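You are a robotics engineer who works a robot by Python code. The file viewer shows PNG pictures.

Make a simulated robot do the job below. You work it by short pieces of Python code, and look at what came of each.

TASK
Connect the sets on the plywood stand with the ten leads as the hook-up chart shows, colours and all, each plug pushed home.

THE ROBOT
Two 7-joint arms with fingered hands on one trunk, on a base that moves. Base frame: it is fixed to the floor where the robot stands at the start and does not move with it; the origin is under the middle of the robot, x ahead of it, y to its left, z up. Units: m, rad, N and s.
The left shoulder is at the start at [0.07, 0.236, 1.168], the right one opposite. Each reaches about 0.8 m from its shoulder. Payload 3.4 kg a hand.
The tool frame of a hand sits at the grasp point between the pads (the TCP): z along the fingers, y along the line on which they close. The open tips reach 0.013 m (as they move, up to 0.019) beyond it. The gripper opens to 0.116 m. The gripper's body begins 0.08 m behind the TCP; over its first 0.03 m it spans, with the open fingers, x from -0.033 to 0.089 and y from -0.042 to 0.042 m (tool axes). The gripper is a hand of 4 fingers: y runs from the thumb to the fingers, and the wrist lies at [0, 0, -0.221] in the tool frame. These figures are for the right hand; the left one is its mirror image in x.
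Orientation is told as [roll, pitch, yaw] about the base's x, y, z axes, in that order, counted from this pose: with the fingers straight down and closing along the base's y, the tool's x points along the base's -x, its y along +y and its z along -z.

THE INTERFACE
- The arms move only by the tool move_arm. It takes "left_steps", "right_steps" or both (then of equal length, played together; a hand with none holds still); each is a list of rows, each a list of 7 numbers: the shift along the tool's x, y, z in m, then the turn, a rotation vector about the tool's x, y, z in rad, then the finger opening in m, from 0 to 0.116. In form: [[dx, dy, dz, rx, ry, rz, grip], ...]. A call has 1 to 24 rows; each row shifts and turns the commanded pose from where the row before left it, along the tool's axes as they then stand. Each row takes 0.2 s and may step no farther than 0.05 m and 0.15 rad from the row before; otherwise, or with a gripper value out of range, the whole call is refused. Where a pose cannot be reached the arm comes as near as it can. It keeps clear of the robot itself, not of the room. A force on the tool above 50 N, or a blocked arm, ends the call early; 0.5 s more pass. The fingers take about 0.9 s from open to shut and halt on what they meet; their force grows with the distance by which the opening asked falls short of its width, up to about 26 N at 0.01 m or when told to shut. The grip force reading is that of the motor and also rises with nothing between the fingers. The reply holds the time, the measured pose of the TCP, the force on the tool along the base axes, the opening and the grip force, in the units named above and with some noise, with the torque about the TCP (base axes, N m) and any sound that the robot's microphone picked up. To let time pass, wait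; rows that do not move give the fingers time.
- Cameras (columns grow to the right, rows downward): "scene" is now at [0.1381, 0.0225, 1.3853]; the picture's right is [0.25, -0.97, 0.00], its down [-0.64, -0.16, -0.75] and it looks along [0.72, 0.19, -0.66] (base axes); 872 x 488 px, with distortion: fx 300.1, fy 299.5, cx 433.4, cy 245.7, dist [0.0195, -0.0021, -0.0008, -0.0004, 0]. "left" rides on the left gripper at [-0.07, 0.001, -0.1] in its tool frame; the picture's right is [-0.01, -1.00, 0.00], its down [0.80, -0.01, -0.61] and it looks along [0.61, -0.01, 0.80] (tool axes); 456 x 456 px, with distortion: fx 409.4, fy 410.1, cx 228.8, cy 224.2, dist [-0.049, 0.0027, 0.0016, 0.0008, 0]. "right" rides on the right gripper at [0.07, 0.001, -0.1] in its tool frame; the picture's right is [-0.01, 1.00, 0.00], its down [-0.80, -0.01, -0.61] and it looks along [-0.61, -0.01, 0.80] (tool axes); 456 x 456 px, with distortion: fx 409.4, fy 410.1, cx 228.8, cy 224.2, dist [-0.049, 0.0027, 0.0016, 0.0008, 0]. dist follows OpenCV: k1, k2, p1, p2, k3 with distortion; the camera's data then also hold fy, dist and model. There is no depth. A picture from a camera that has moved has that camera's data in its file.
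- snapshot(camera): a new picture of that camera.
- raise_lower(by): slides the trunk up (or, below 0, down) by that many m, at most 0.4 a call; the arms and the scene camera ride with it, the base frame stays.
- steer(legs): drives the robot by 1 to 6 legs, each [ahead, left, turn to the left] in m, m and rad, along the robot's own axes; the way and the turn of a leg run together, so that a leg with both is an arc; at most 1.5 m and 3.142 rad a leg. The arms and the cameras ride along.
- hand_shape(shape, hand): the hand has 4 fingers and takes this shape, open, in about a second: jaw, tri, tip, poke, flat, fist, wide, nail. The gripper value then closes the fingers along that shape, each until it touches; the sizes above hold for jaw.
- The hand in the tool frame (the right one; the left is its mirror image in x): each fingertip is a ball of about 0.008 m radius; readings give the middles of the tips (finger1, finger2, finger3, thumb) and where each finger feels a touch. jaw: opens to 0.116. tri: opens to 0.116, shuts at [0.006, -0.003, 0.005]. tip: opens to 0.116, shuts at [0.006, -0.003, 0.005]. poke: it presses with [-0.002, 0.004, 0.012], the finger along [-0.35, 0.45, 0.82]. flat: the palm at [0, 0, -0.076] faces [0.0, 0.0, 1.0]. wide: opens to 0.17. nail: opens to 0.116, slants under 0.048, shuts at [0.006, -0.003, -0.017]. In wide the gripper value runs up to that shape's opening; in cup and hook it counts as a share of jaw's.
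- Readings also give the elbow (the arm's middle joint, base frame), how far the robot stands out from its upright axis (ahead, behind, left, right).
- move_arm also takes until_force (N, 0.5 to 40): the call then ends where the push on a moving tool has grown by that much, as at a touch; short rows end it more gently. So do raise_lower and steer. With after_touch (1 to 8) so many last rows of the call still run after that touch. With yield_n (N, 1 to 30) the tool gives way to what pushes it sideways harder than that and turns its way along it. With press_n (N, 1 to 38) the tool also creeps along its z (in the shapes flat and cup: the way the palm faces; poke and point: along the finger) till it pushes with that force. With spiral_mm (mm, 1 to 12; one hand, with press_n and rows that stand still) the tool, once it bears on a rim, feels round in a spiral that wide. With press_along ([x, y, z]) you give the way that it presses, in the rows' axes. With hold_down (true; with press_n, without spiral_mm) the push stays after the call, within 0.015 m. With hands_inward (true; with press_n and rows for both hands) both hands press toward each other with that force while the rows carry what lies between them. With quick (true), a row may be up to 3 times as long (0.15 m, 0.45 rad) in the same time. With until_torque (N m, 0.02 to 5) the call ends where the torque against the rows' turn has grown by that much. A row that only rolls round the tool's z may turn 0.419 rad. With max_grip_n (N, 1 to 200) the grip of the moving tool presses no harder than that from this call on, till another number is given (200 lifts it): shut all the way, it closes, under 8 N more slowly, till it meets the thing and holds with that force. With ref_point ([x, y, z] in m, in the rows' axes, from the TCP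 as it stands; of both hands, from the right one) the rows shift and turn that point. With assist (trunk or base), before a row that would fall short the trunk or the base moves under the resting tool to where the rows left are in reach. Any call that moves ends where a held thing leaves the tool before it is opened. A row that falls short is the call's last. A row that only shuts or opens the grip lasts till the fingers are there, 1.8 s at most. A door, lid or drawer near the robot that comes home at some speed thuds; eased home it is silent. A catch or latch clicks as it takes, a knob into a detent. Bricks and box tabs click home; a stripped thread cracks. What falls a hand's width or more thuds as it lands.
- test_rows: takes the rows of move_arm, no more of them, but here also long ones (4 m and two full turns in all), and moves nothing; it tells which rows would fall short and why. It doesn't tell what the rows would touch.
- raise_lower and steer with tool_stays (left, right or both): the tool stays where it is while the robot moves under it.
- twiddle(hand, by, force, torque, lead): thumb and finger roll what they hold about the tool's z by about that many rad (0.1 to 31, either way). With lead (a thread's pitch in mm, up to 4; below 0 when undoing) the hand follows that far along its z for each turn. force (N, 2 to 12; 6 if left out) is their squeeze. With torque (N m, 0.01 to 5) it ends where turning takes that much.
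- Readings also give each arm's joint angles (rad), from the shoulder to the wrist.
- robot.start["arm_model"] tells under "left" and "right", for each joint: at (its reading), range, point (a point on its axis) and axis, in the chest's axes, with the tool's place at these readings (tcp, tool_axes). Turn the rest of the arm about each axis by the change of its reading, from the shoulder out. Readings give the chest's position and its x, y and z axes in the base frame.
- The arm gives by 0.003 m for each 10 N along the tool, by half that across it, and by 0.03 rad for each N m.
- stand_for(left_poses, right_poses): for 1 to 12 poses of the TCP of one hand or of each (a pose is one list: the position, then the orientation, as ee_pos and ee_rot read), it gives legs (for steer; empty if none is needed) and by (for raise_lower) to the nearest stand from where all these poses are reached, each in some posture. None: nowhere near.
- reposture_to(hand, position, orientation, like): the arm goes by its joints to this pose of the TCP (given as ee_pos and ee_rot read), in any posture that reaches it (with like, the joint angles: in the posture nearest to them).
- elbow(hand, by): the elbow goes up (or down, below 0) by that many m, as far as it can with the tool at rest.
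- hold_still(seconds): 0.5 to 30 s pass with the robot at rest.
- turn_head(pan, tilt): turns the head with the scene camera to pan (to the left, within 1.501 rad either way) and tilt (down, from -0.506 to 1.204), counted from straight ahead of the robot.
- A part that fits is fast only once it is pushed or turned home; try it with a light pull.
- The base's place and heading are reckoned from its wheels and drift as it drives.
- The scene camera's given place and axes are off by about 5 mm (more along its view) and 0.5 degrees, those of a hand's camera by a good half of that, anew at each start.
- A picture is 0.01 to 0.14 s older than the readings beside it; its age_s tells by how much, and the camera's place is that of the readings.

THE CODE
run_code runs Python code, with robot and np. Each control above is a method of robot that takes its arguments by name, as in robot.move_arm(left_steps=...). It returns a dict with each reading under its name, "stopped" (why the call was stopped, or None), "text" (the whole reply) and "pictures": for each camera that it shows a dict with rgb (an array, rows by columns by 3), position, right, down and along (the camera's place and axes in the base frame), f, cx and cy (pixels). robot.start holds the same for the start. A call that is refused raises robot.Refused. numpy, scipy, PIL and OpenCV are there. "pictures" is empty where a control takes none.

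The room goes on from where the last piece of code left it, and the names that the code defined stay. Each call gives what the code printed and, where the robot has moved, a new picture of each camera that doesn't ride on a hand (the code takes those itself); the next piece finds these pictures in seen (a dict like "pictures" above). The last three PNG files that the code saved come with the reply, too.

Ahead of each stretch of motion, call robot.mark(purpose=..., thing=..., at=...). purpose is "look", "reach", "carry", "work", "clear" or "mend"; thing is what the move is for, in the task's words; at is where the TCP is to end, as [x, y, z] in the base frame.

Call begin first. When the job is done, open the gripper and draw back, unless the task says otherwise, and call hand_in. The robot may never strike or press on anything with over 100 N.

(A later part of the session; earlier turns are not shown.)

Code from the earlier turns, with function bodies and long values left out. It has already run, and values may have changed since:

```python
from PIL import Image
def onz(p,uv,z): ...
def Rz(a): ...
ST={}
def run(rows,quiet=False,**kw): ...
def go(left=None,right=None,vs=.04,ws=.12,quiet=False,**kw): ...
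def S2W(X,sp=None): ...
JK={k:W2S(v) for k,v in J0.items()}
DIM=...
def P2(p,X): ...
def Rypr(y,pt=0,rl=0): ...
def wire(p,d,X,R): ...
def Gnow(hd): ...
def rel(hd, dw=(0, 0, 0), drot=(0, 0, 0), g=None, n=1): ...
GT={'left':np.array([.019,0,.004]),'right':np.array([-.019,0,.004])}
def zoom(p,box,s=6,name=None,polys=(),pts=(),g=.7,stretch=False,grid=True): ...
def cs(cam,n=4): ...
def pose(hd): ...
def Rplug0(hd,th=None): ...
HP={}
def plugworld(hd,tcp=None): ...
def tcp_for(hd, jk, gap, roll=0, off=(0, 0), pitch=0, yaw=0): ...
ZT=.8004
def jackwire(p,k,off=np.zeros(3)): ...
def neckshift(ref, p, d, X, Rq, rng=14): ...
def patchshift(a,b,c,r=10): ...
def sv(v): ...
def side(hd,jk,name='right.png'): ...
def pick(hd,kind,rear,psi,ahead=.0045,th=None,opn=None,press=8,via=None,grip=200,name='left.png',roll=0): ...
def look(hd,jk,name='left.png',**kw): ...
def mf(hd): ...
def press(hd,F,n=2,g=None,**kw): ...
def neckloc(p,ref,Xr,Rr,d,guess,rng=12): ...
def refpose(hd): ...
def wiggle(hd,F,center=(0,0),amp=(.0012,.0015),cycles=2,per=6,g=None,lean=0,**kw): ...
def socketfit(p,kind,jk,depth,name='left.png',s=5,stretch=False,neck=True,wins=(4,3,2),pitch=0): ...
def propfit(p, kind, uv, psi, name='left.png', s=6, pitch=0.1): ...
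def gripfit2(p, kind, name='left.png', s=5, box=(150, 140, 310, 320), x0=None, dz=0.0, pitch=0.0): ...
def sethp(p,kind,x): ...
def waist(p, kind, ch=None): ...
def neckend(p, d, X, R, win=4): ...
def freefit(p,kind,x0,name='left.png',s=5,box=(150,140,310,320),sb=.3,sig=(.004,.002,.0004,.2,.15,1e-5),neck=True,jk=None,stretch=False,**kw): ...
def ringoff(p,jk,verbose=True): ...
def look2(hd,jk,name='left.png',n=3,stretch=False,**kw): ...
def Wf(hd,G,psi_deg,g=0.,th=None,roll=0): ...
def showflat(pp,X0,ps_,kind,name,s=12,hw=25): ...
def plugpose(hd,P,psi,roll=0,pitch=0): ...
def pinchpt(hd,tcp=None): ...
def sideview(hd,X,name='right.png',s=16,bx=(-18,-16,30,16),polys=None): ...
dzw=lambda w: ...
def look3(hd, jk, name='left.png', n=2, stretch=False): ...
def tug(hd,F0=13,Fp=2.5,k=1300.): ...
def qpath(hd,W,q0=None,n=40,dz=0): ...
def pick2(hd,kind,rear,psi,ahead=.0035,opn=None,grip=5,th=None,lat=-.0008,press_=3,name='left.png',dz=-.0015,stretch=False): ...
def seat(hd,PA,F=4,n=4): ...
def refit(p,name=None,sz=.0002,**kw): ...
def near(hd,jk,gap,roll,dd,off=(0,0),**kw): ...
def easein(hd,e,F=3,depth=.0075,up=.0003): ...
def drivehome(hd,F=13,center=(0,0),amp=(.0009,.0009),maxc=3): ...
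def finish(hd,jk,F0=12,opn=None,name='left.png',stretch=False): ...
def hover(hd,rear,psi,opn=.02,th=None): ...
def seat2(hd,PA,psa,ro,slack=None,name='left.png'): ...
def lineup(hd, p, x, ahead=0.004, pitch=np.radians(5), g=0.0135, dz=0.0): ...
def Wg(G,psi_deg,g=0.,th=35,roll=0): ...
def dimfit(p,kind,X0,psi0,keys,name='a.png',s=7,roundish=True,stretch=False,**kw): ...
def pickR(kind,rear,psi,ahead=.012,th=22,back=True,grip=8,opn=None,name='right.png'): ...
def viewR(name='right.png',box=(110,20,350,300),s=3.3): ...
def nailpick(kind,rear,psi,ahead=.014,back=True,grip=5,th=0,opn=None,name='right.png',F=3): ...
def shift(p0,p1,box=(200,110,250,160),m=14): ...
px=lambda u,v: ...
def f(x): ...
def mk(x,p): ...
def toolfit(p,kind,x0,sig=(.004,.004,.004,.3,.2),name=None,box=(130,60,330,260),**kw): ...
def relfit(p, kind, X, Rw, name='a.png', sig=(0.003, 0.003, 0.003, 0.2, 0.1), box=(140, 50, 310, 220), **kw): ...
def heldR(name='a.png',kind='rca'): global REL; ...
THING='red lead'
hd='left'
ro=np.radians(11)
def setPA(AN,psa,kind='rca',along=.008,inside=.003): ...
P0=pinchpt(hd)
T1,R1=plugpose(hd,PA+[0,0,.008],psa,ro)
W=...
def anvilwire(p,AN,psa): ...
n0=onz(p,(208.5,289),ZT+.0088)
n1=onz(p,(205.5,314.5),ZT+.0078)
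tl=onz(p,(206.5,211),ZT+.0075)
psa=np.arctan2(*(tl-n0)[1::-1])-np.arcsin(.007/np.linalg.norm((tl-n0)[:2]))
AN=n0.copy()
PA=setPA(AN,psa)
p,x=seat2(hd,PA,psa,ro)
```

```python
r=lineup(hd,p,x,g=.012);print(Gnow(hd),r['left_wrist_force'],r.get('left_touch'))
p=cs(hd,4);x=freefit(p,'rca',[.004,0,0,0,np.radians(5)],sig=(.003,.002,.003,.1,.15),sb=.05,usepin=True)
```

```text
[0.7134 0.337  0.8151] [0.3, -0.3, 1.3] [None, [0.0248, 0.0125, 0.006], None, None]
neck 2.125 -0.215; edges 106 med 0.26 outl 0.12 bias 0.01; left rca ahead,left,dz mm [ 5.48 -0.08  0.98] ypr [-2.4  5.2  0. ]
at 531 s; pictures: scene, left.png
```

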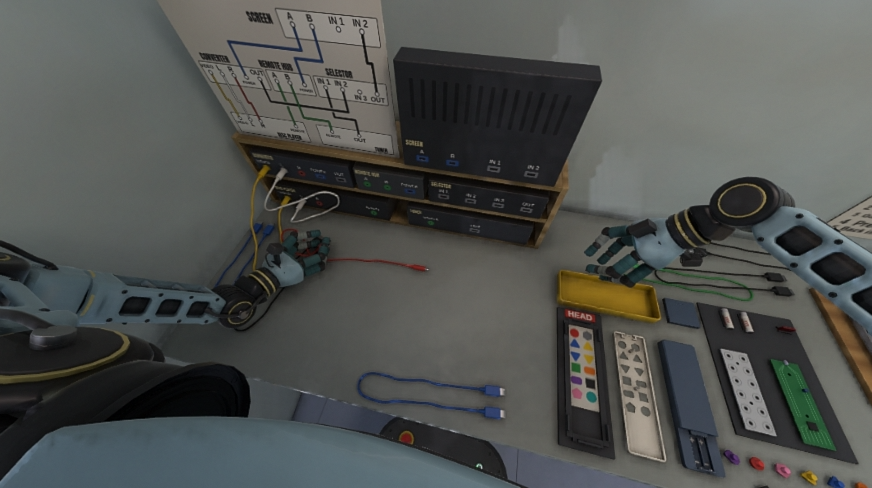

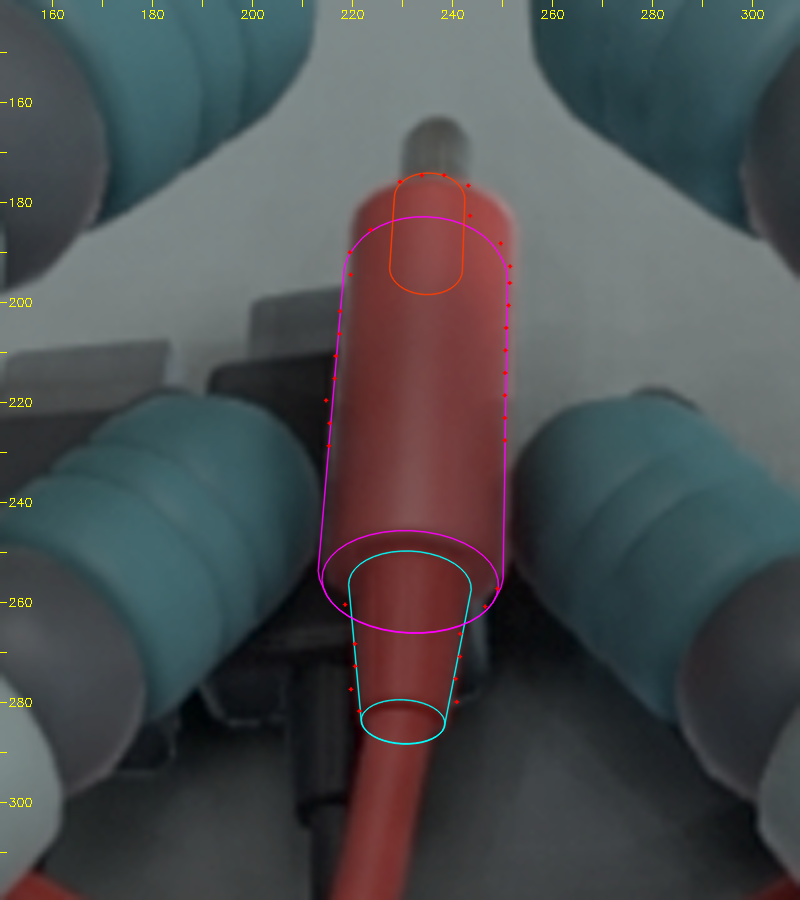

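```python
for x0 in([.003,0,0,-.05,-.05],[.002,0,-.001,-.05,.0],[.004,0,.001,-.05,-.08]):
    x=freefit(p,'rca',x0,sig=(.003,.002,.003,.1,.15),sb=.05,usepin=True)
o,R=p['tcp'];Rw=R@Rplug0(hd)@Rypr(x[3],x[4]);print('world pitch',-np.degrees(np.arcsin(Rw[2,0])))
```

```text
neck -1.875 -0.227; edges 143 med 0.33 outl 0.15 bias -0.01; left rca ahead,left,dz mm [ 3.28 -0.03 -0.38] ypr [-2.9 -3.8  0. ]
neck -1.75 -0.228; edges 144 med 0.32 outl 0.14 bias -0.01; left rca ahead,left,dz mm [ 3.14 -0.02 -0.6 ] ypr [-2.9 -4.   0. ]
neck -1.625 -0.228; edges 142 med 0.36 outl 0.15 bias -0.01; left rca ahead,left,dz mm [ 3.54 -0.04  0.06] ypr [-2.9 -3.5  0. ]
world pitch -7.055789058777404
at 531 s; pictures: left.png
```

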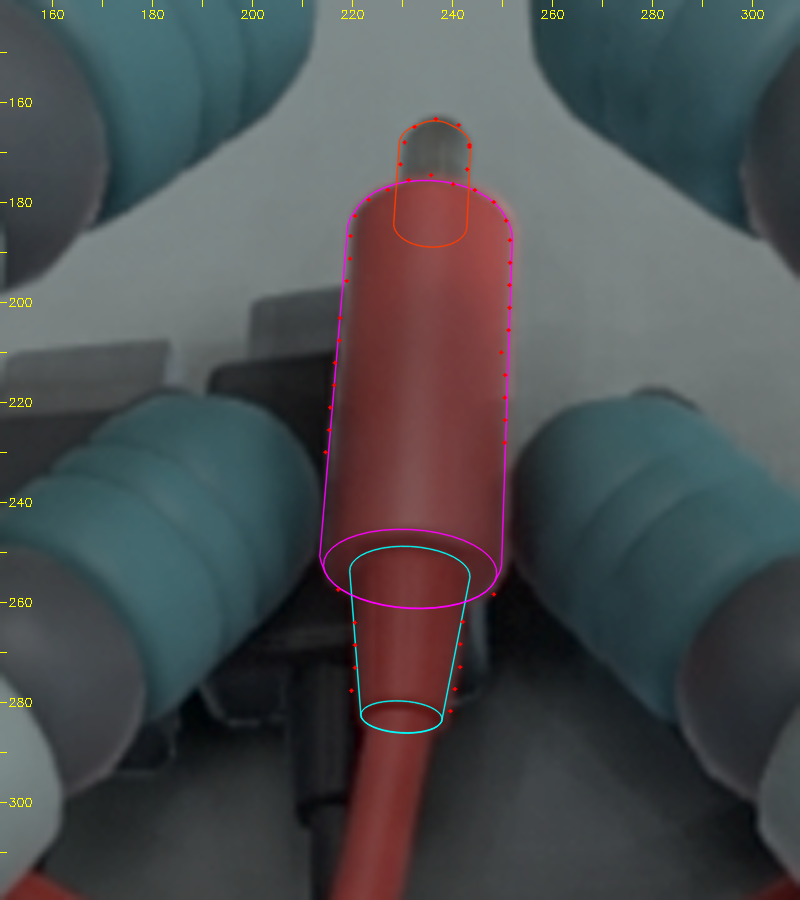

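```python
x[2]=-.0003;x[0]=.0033
r=lineup(hd,p,x,ahead=.0035,pitch=np.radians(2),g=.012);print(Gnow(hd),r['left_wrist_force'],r.get('left_touch'))
p=cs(hd,4);x=freefit(p,'rca',[.0035,0,0,0,np.radians(1)],sig=(.003,.002,.002,.1,.15),sb=.05,usepin=True,name='a.png')
if abs(x[2])<.0013 and abs(x[3])<.05:
    r=run({hd:[[0,0,0,0,0,0,0.]]},max_grip_n=10)
    p=cs(hd,4);print(waist(p,'rca'));x=freefit(p,'rca',x,sig=(.003,.002,.001,.1,.15),sb=.05,usepin=True);sethp(p,'rca',x)
```

```text
[0.7155 0.3367 0.8121] [0.6, -0.5, 3.4] [None, [0.0247, 0.0133, 0.0067], None, None]
neck -0.875 -0.246; edges 130 med 0.32 outl 0.13 bias -0.03; left rca ahead,left,dz mm [ 1.78  0.81 -1.53] ypr [-1.9 -2.   0. ]
at 532 s; pictures: scene, a.png
```

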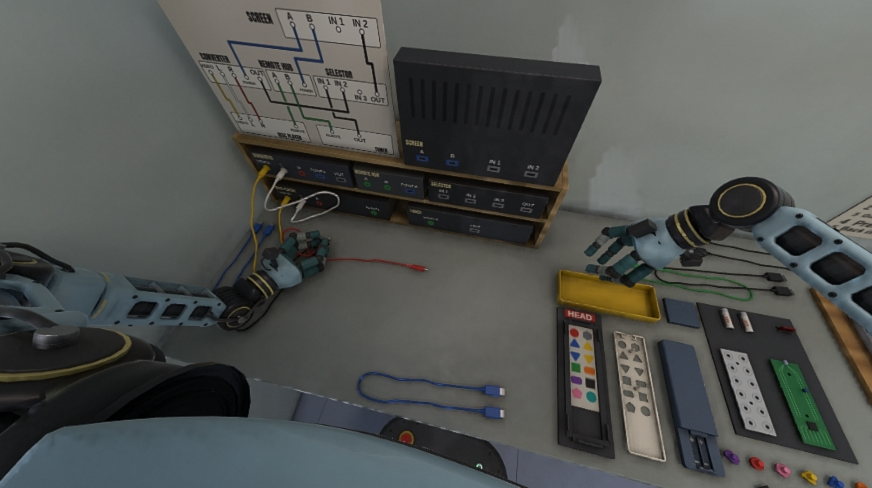

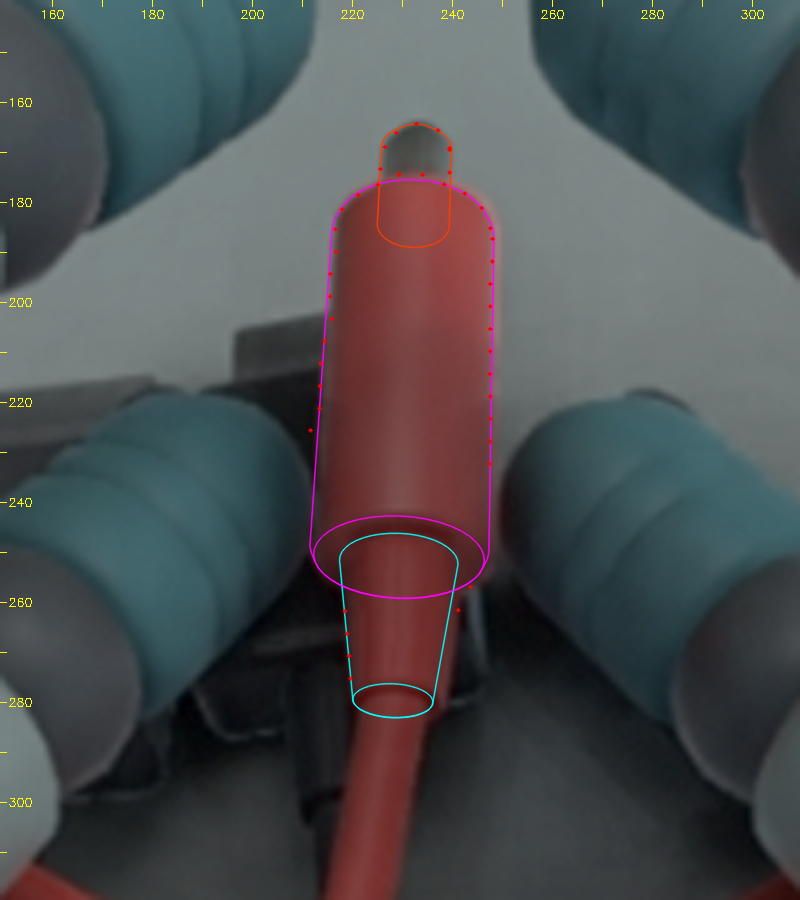

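```python
for x0 in([.003,0,0,-.03,-.05],[.004,0,.002,-.03,-.03],[.001,0,-.002,-.03,-.03]):
    x=freefit(p,'rca',x0,sig=(.003,.002,.003,.1,.15),sb=.05,usepin=True,name=None)
    o,R=p['tcp'];Rq=Rypr(x[3],x[4]);Q=Rplug0(hd);X=o+R@(GT[hd]+Q@(np.array([0,x[1],x[2]])-Rq[:,0]*x[0]));Rw=R@Q@Rq;print('   rear',X,'world pitch',-np.degrees(np.arcsin(Rw[2,0])))
print(ST['left_fingertips'],ST['left_ee_rot'],np.degrees(np.arccos(-R[2,2])))
sethp(p,'rca',x);B=sideview(hd,Gnow(hd),bx=(-22,-18,26,14),s=12)
zoom(p,(0,100,456,456),2.2,'a.png',stretch=True)
```

```text
neck -1.0 -0.245; edges 133 med 0.28 outl 0.11 bias -0.02; left rca ahead,left,dz mm [ 1.56  0.82 -1.86] ypr [-1.9 -2.2  0. ]
   rear [0.7147 0.3383 0.8101] world pitch -10.599929364888458
neck -0.875 -0.246; edges 130 med 0.31 outl 0.12 bias -0.03; left rca ahead,left,dz mm [ 1.82  0.81 -1.47] ypr [-1.9 -2.   0. ]
   rear [0.7144 0.3383 0.8105] world pitch -10.370544924251856
neck -0.75 -0.242; edges 132 med 0.27 outl 0.10 bias -0.02; left rca ahead,left,dz mm [ 1.22  0.85 -2.43] ypr [-2.  -2.6  0. ]
   rear [0.7151 0.3382 0.8097] world pitch -10.984640693542573
[[-0.0189, 0.0136, 0.0046], [0.0194, 0.0136, 0.0056], [0.0188, -0.0144, 0.0051], [-0.0186, -0.0143, 0.005]] [0.89, -1.325, -1.216] 81.12511691454982
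at 532 s; pictures: right.png, a.png
```

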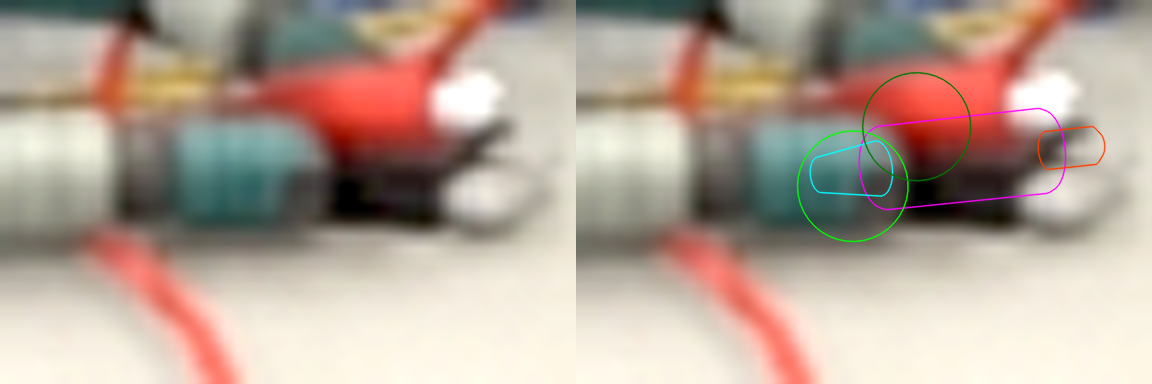

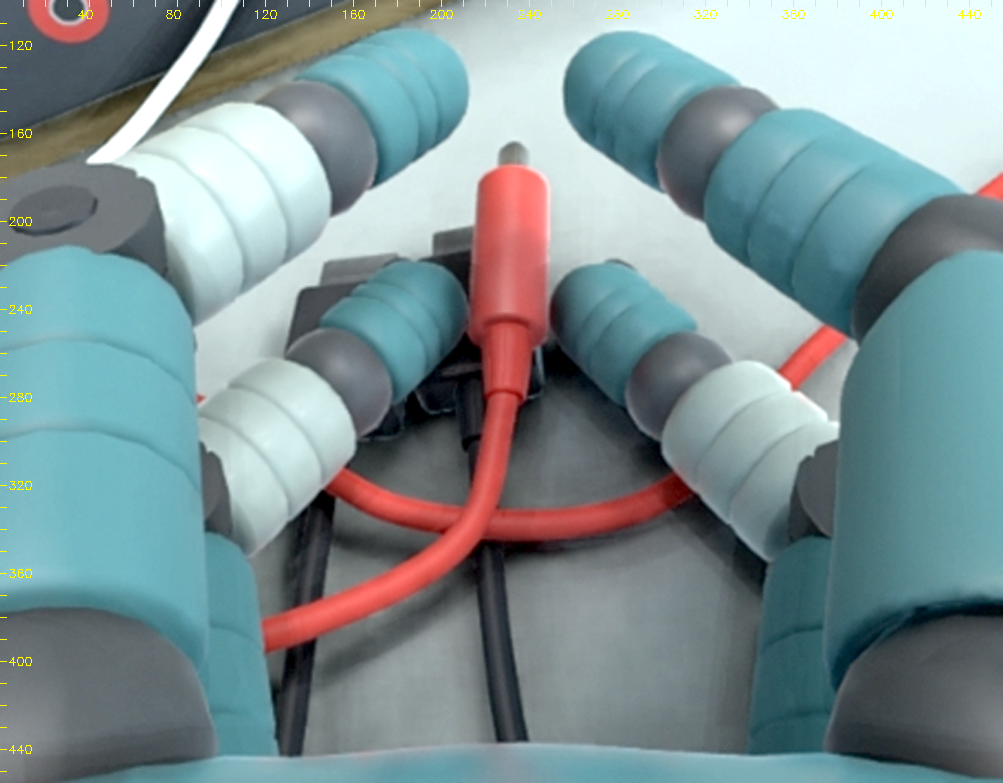

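```python
r=run({hd:rel(hd,(0,0,.0029),g=.012,n=2)+rel(hd,(0,0,0),g=.012)},quiet=True);print(Gnow(hd),r['left_wrist_force'],r.get('left_touch'))
p=cs(hd,4);x=freefit(p,'rca',[.0042,0,0,-.03,np.radians(-1)],sig=(.003,.002,.0003,.1,.15),sb=.5,usepin=True,name='a.png')
if abs(Gnow(hd)[2]-.8147)<.0009 and abs(x[3])<.06:
    r=run({hd:[[0,0,0,0,0,0,0.]]},max_grip_n=10);print(r['left_fingertips'])
    p=cs(hd,4);print(waist(p,'rca'));x=freefit(p,'rca',x,sig=(.003,.002,.0003,.1,.15),sb=.5,usepin=True);sethp(p,'rca',x)
```

```text
[0.7153 0.337  0.8153] [-0.6, 0.7, 0.5] None
neck -3.5 -0.139; edges 126 med 0.28 outl 0.10 bias -0.39; left rca ahead,left,dz mm [ 4.76 -0.19  0.01] ypr [-2.5  1.1 -0. ]
t=534.4 stopped=None
 l p=[0.713, 0.3354, 0.8336] e=[0.884, -1.326, -1.209] F=[0.5, 0.5, 0.5] gap=0.0001 gf=9.7 elb=[0.3845, 0.4231, 1.1481] q=[0.64, 1.37, -1.81, 1.55, -1.78, -0.99, -1.82]
 r p=[0.7852, -0.2639, 0.9194] e=[-0.003, -0.528, 1.653] F=[0.9, -0.2, 0.2] gap=0.0206 gf=0.1 elb=[0.5185, -0.5103, 1.1443] q=[1.14, 0.91, -1.3, 1.48, 1.81, -1.26, -2.78]
  >> left_mean force: [-0.22, -0.08, 0.2] | left_touch: [-, [0.0179, 0.0062, 0.0048], [0.018, -0.0064, 0.0037], -] | right_mean force: [0.05, 0.25, 0.17] | left joints allow a turn about the tool's z of: [1.047, -4.712]
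[[-0.0194, 0.0061, 0.0064], [0.0191, 0.0123, 0.0046], [0.0189, -0.0119, 0.0052], [-0.0189, -0.0046, 0.005]]
(np.float64(34.742350260416686), np.float64(232.61244201660153))
neck -2.25 -0.196; edges 107 med 0.38 outl 0.03 bias -0.52; left rca ahead,left,dz mm [ 5.13  0.46 -0.  ] ypr [-1.2  1.2 -0. ]
at 534 s; pictures: scene, a.png, left.png
```

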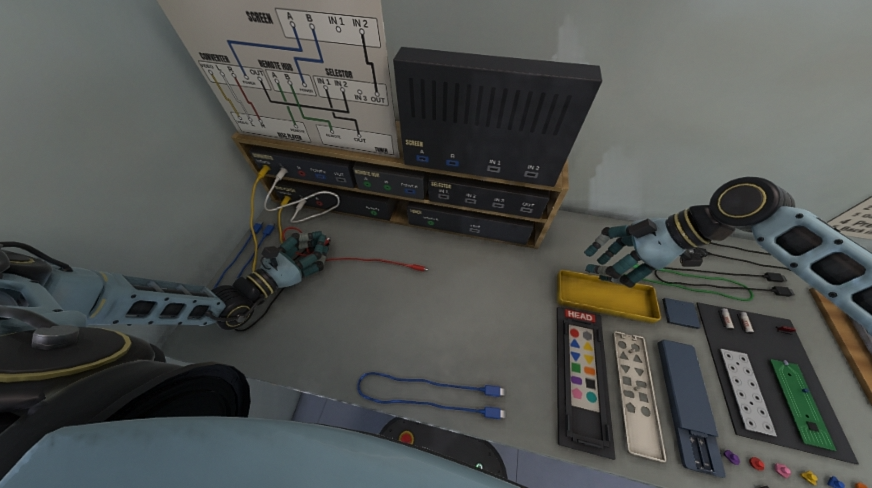

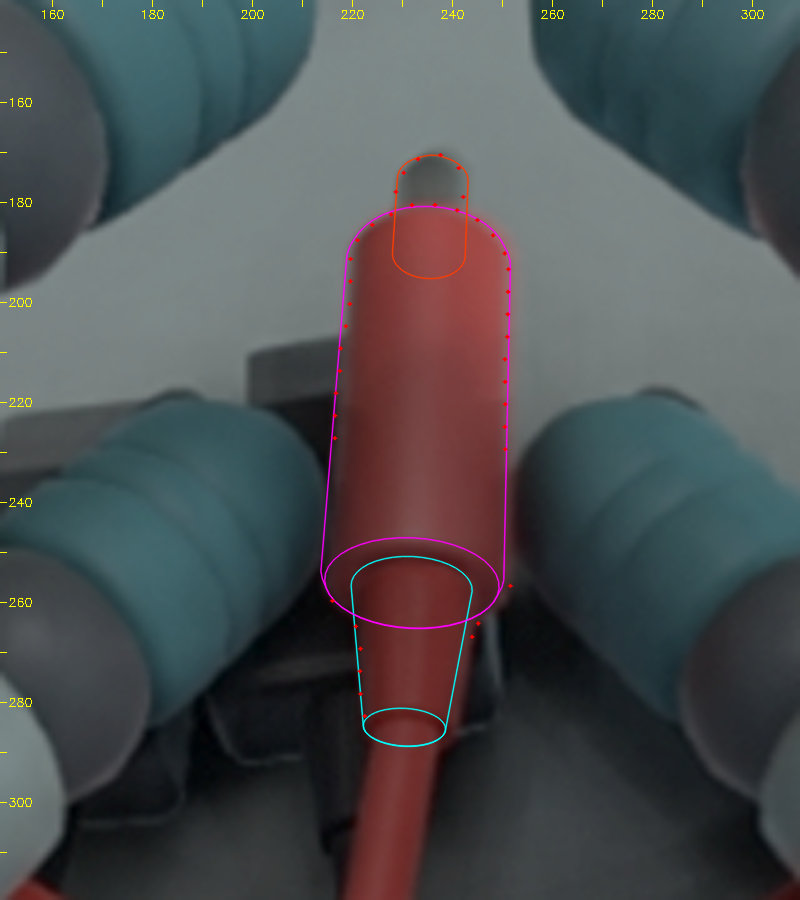

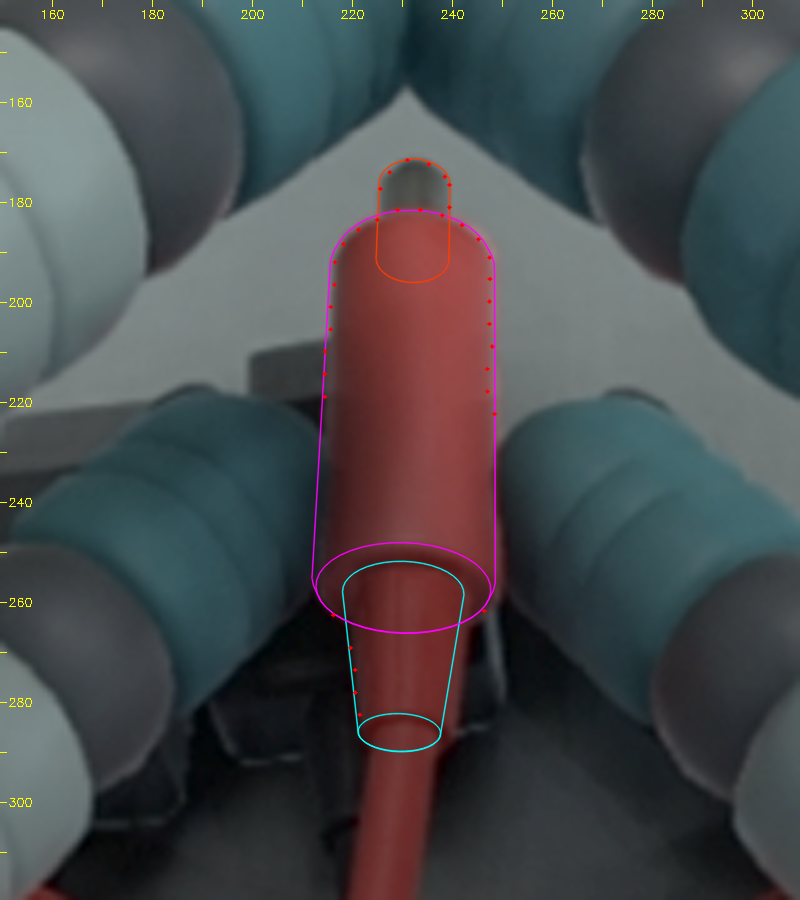

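```python
def dzgauge(p,kind='rca',w=None):
    # height of a round plug over the tips' middles, from how much of it the tips hide
    hd=p['cam'];t=np.array(p['tips']);tt=t[np.sign(t[:,0])==np.sign(GT[hd][0])];b=np.abs(tt[:,1]).mean();Rr=DIM[kind]['R']
    w=w or waist(p,kind)[0];best=[]
    for dz in np.arange(-.006,.005,.0001):
        D_=np.hypot(b,dz);c=(Rr**2+D_**2-.008**2)/(2*Rr*D_)
        if c>=1: continue
        a=np.arccos(c)-np.arctan2(dz,b);y=Rr*np.cos(max(a,0));y=min(y,b-.008) if Rr*np.sin(a)<-dz and b-.008<y else y
        best.append((abs(2*y*409.4/(.137-.7*(dz+Rr*np.sin(max(a,0))))-w),dz))
    print('waist %.1f half-gap %.2f -> dz %.1f'%(w,b*1e3,min(best)[1]*1e3),'touch',ST.get(hd+'_touch'));return min(best)[1]
dzgauge(p)
r=run({hd:[[0,0,0,0,0,0,.0115]]+rel(hd,(0,0,.0025),g=.0115,n=2)+rel(hd,(0,0,0),g=.0115)+[[0,0,0,0,0,0,0.]]},max_grip_n=10,quiet=True);print(Gnow(hd),r['left_wrist_force'],r['left_gripper_force'],r['left_fingertips'])
p=cs(hd,4);dz=dzgauge(p);x=freefit(p,'rca',[.0042,0,dz,-.02,0.02],sig=(.003,.002,.0003,.1,.15),sb=.5,usepin=True);sethp(p,'rca',x)
```

```text
waist 34.7 half-gap 12.10 -> dz 2.6 touch [None, [0.0179, 0.0062, 0.0048], [0.018, -0.0064, 0.0037], None]
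[0.7158 0.3374 0.8173] [0.0, 0.2, 0.2] 8.4 [[-0.019, 0.0076, 0.0059], [0.0191, 0.0133, 0.005], [0.0184, -0.013, 0.0058], [-0.0188, -0.0046, 0.0061]]
waist 33.7 half-gap 13.15 -> dz 0.1 touch [None, [0.0194, 0.006, 0.0056], [0.0185, -0.0059, 0.0056], None]
neck 1.0 -0.113; edges 80 med 0.24 outl 0.07 bias 0.28; left rca ahead,left,dz mm [7.9  0.37 0.1 ] ypr [  0.1 -10.6  -0. ]
at 537 s; pictures: scene, left.png
```

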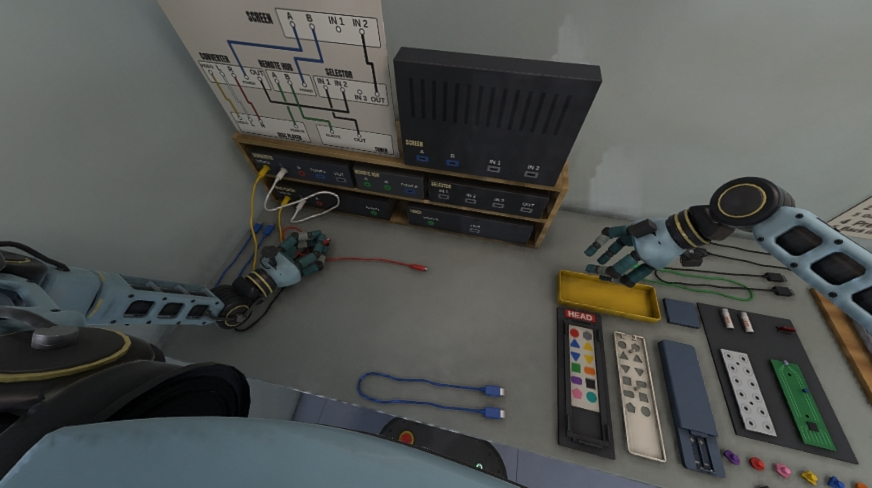

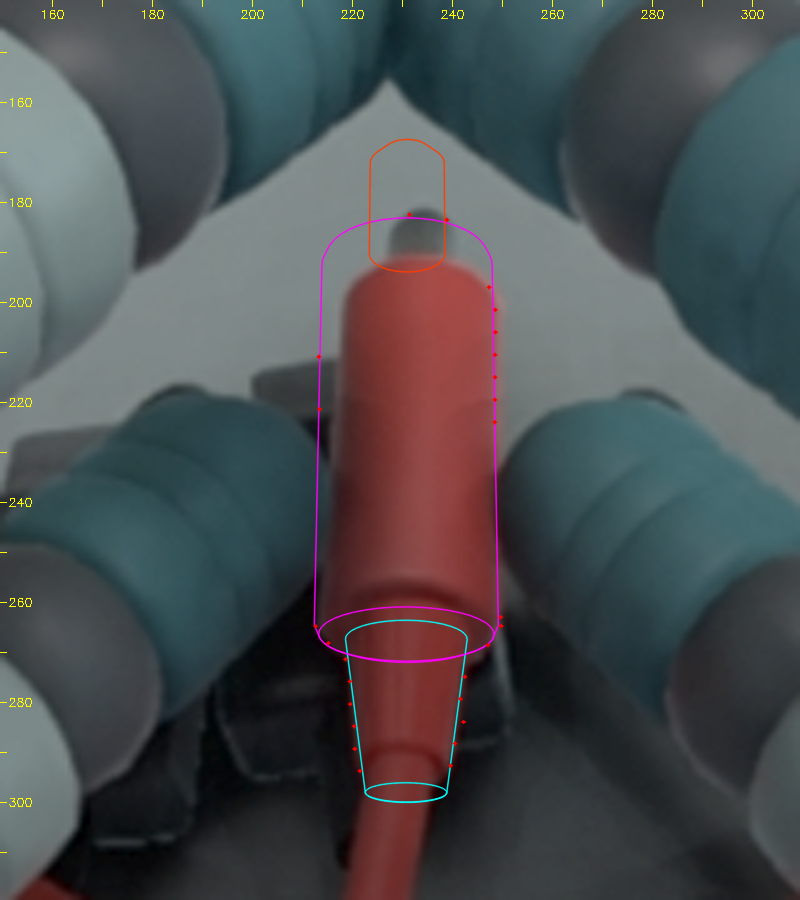

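```python
for x0 in([.007,0,0,-.03,.08],[.0075,0,0,-.03,.03]):
    x=freefit(p,'rca',x0,sig=(.003,.002,.0003,.1,.15),sb=.5,usepin=True)
sethp(p,'rca',x)
s=cs('scene',8);c=P2(s,S2W(JK['dpR']))[0];zoom(s,(c[0]-60,c[1]-50,c[0]+50,c[1]+50),9,'a.png',jackwire(s,'dpR')[:1]+jackwire(s,'cvR')[:1],stretch=True)
B=cs('right',8);c=P2(B,S2W(JK['dpR']))[0];Image.fromarray(zoom(B,(c[0]-30,c[1]-30,c[0]+90,c[1]+80),8,None,jackwire(B,'dpR')[:1]+jackwire(B,'cvR')[:1],grid=False,stretch=True)[::-1,::-1].copy()).save('b.png')
print(S2W(JK['dpR']),S2W(JK['cvR']))
```

```text
neck -2.75 -0.166; edges 120 med 0.61 outl 0.24 bias -0.17; left rca ahead,left,dz mm [ 8.35  0.02 -0.01] ypr [-1.7  6.6 -0. ]
neck -2.875 -0.164; edges 119 med 0.61 outl 0.22 bias -0.15; left rca ahead,left,dz mm [ 8.34  0.02 -0.01] ypr [-1.7  6.7 -0. ]
[0.8256 0.3972 0.8364] [0.8248 0.4071 0.9363]
at 537 s; pictures: left.png, a.png, b.png
```

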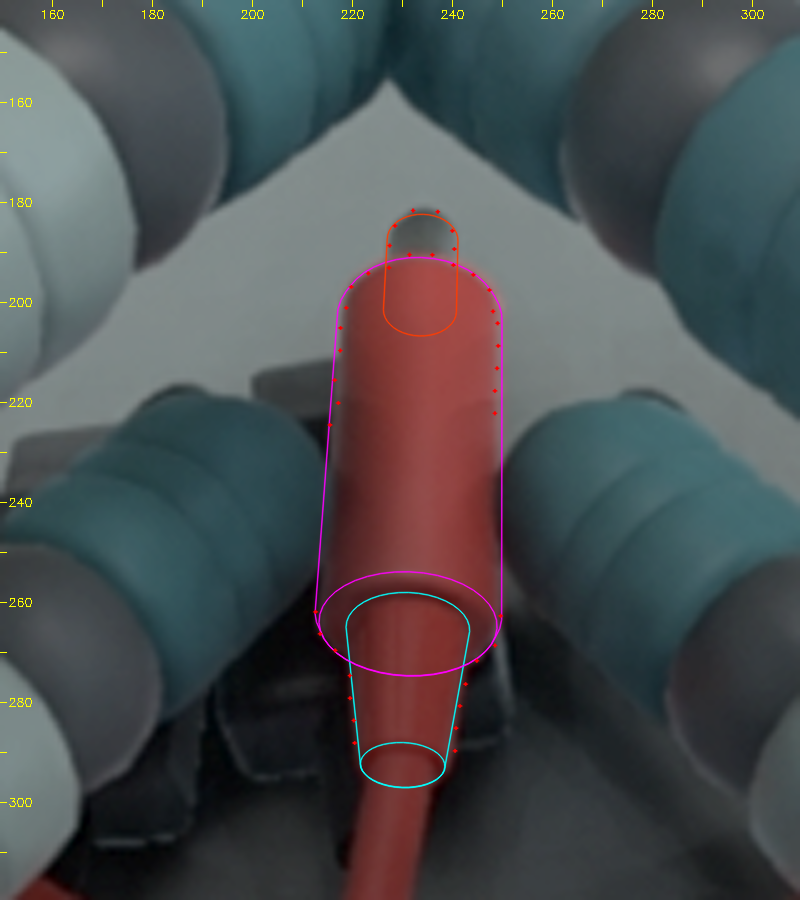

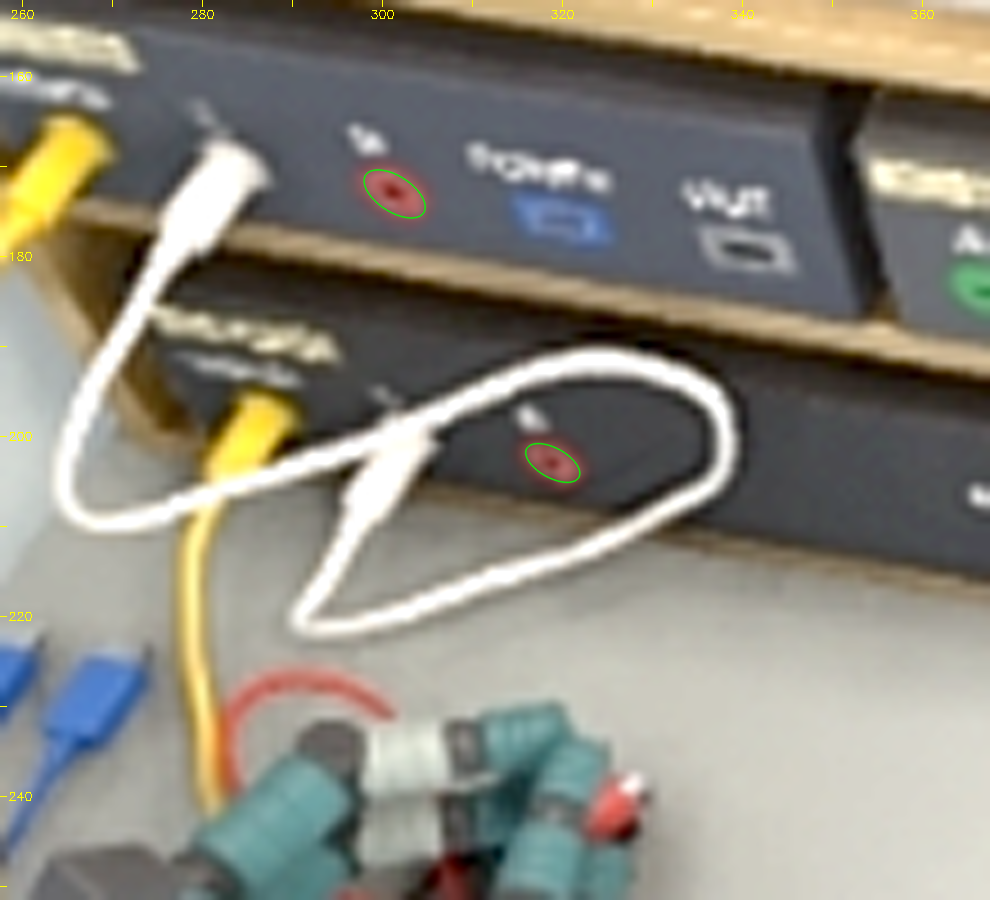

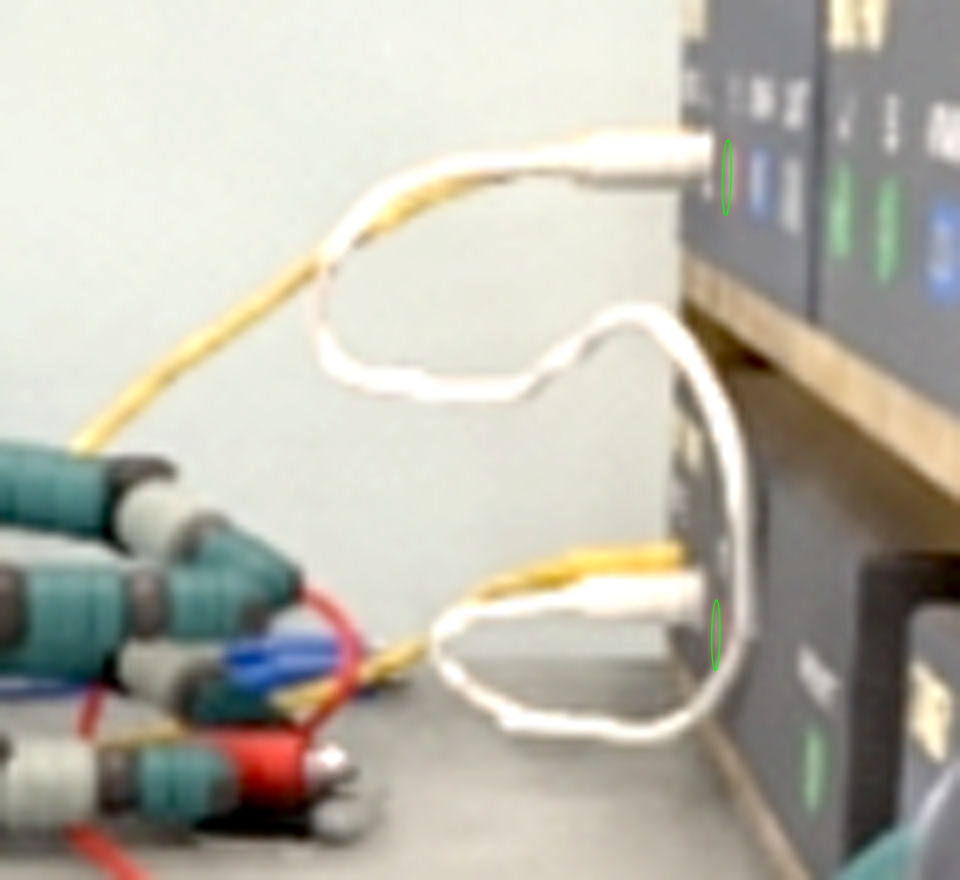

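```python
jk='dpR';RO=np.radians(14)
o,R=pose(hd);pt,Rt=tcp_for(hd,jk,.007,roll=RO)
W=[(o+[0,0,.018],R,0.),(pt+sv([-.035,-.012,.016]),Rt,0.),(pt+sv([-.010,0,.006]),Rt,0.),(pt,Rt,0.)]
robot.mark(purpose='carry',thing=THING,at=pt.tolist())
r=go(left=W,vs=.014,ws=.08);print(r['left_fingertips'])
p=cs(hd,4);dz=dzgauge(p);HP[hd]['f'][2]=dz*.5;x=refit(p,usepin=True,sb=.5);p,e,dd=look3(hd,jk)
```

```text
t=539.7 stopped=None
 l p=[0.789, 0.3918, 0.8572] e=[0.931, -1.267, -0.796] F=[-0.3, -0.8, 0.3] gap=0.0001 gf=9.4 elb=[0.4066, 0.4207, 1.147] q=[0.78, 1.31, -1.76, 1.61, -1.07, -0.92, -2.31]
 r p=[0.7852, -0.2639, 0.9194] e=[-0.003, -0.528, 1.653] F=[-0.4, -0.3, 0.6] gap=0.0206 gf=0.1 elb=[0.5164, -0.5106, 1.1507] q=[1.14, 0.91, -1.3, 1.48, 1.81, -1.25, -2.78]
  >> left_touch: [-, [0.0193, 0.0065, 0.0054], [0.0187, -0.0059, 0.0047], -] | left joints allow a turn about the tool's z of: [0.698, -5.411]
[[-0.0196, 0.0071, 0.0056], [0.0187, 0.0109, 0.0035], [0.0187, -0.0114, 0.004], [-0.0188, -0.0032, 0.0048]]
waist 23.0 half-gap 11.15 -> dz -1.6 touch [None, [0.0193, 0.0065, 0.0054], [0.0187, -0.0059, 0.0047], None]
neck 1.625 -0.097; edges 105 med 0.25 outl 0.03 bias -0.18; left rca ahead,left,dz mm [ 8.58  0.14 -0.82] ypr [-0.5  7.  -0. ]
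waist 23.1; tip-jack mm (in,left,up) [-6.82  0.69  2.5 ] ypr [ 1.  -0.3 13.9]
ring shift px [ 0.36 -0.1 ] n 62 med 0.25
  by ring [-6.85  0.84  2.5 ]  if touching: up=-3.83
at 540 s; pictures: scene, left.png
```

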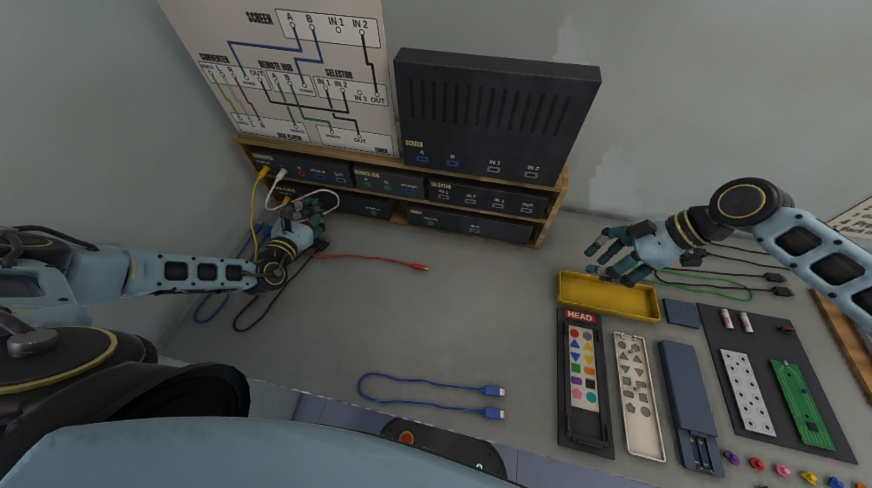

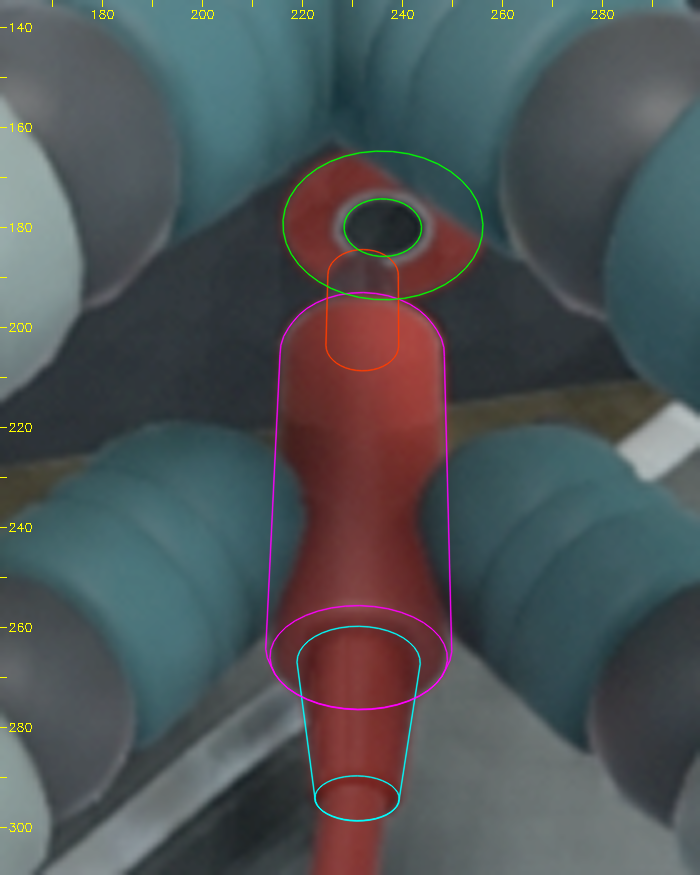

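```python
robot.mark(purpose='work',thing=THING,at=tcp_for(hd,jk,-.0085,roll=RO)[0].tolist())
r=near(hd,jk,.002,RO,dd*.6);p,e,dd=look3(hd,jk,name='a.png')
if abs(e[1])<.002 and abs(e[2])<.0028 and e[0]<-.0003:
    r=easein(hd,e*[1,.6,.8]);print(r['stopped'],r['left_wrist_force'],r.get('left_touch'));p,e,dd=look3(hd,jk)
```

```text
waist 23.1; tip-jack mm (in,left,up) [-2.3  -1.1  -1.48] ypr [ 0.2 -0.1 13.9]
ring shift px [2.55 0.04] n 62 med 0.25
  by ring [-2.22 -0.12 -1.31]  if touching: up=-3.38
t=542.2 stopped=stopped in row 6 (left hand): the force on the tool changed by as much as was asked; the commanded pose now lies on the row's line, as far along as the tool got
 l p=[0.7976, 0.3914, 0.856] e=[0.92, -1.267, -0.801] F=[-1.2, 0.1, 0.1] gap=0.0001 gf=9.7 elb=[0.4084, 0.419, 1.1422] q=[0.79, 1.29, -1.75, 1.58, -1.09, -0.89, -2.29]
 r p=[0.7852, -0.2639, 0.9194] e=[-0.003, -0.528, 1.653] F=[-2.1, -0.1, -1.2] gap=0.0206 gf=0.1 elb=[0.5164, -0.5106, 1.1507] q=[1.14, 0.91, -1.3, 1.48, 1.81, -1.25, -2.78]
  >> left_touch: [-, [0.0196, 0.0071, 0.0059], [0.019, -0.0064, 0.005], -] | left joints allow a turn about the tool's z of: [0.698, -5.236] | stopped in row 6 (left hand): the force on the tool changed by as much as was asked; the commanded pose now lies on the row's line, as far along as the tool got
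stopped in row 6 (left hand): the force on the tool changed by as much as was asked; the commanded pose now lies on the row's line, as far along as the tool got [-1.2, 0.1, 0.1] [None, [0.0196, 0.0071, 0.0059], [0.019, -0.0064, 0.005], None]
waist 23.2; tip-jack mm (in,left,up) [0.64 0.08 0.4 ] ypr [ 0.2 -0.1 13.9]
ring shift px [-0.5   1.37] n 86 med 0.28
  by ring [ 1.12 -0.17  0.62]  if touching: up=1.71
at 542 s; pictures: scene, a.png, left.png
```

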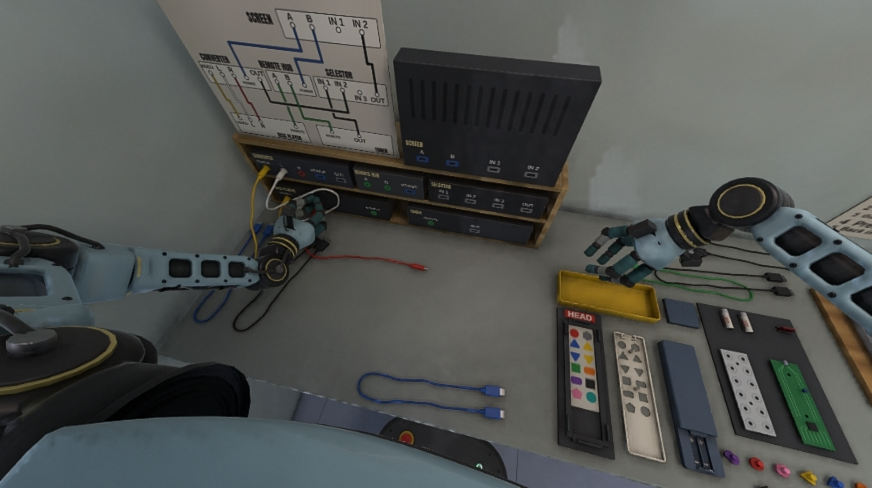

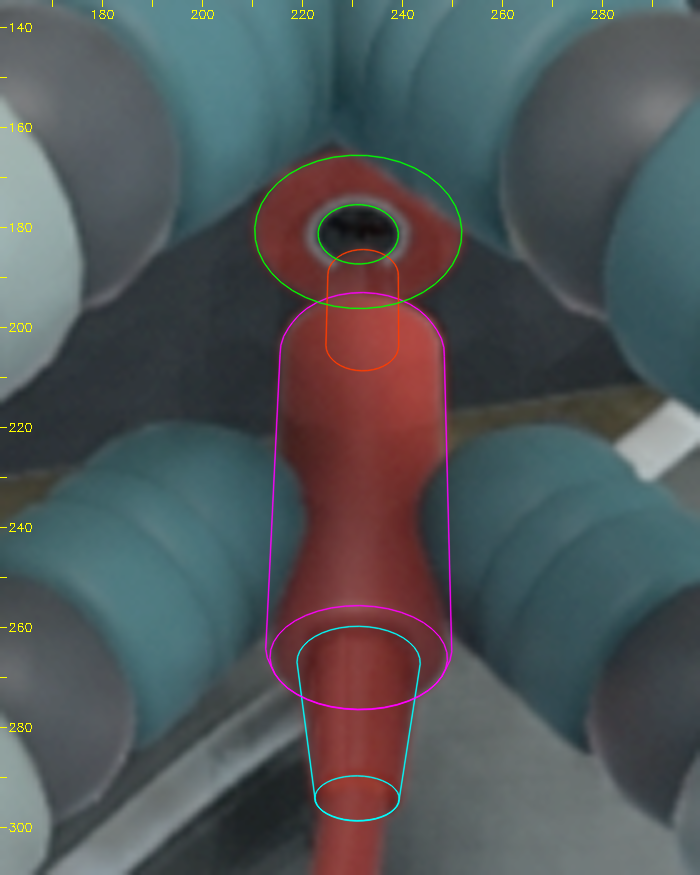

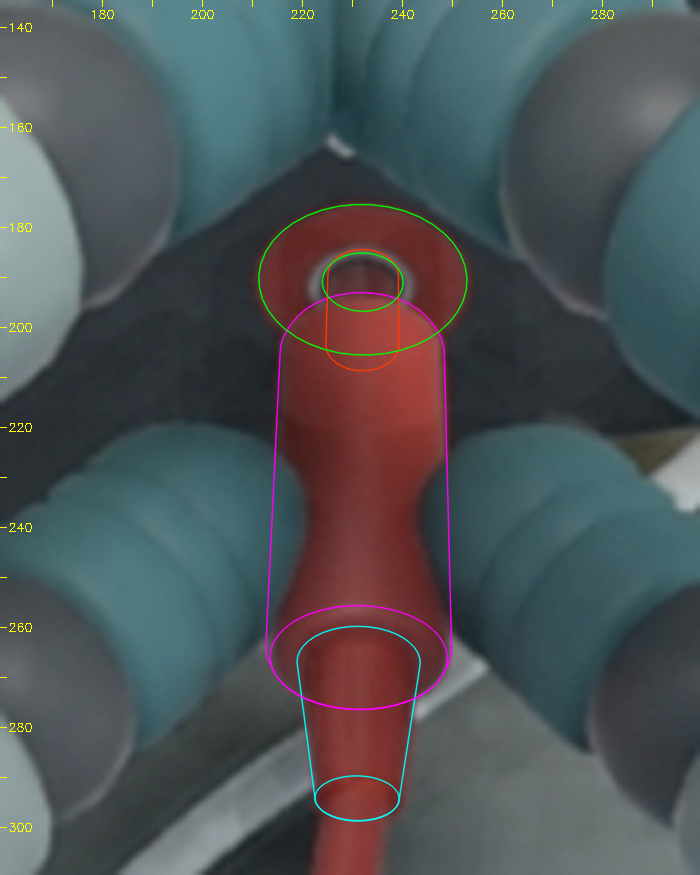

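```python
r=run({hd:rel(hd,sv([0,0,-.0005]))},max_grip_n=200,quiet=True)
r=wiggle(hd,11,amp=(.001,.001),cycles=1);p,e,dd=look3(hd,jk)
```

```text
t=544.5 stopped=None
 l p=[0.8002, 0.3921, 0.8537] e=[0.906, -1.261, -0.786] F=[-10.0, -0.5, 1.0] gap=0.0001 gf=25.9 elb=[0.41, 0.4127, 1.1396] q=[0.79, 1.27, -1.75, 1.56, -1.08, -0.87, -2.3]
 r p=[0.7848, -0.264, 0.9198] e=[-0.003, -0.528, 1.653] F=[0.6, -0.5, 0.5] gap=0.0206 gf=0.0 elb=[0.5229, -0.5055, 1.147] q=[1.14, 0.91, -1.3, 1.47, 1.81, -1.26, -2.78]
  >> left_touch: [-, [0.0193, 0.0056, 0.0033], [0.019, -0.0061, 0.0044], -] | left joints allow a turn about the tool's z of: [0.698, -5.236]
waist 18.6; tip-jack mm (in,left,up) [ 4.21 -0.23 -1.13] ypr [ 0.4  0.2 13.9]
ring shift px [-0.19 -0.51] n 86 med 0.27
  by ring [ 4.03 -0.28 -1.24]  if touching: up=2.79
at 545 s; pictures: scene, left.png
```

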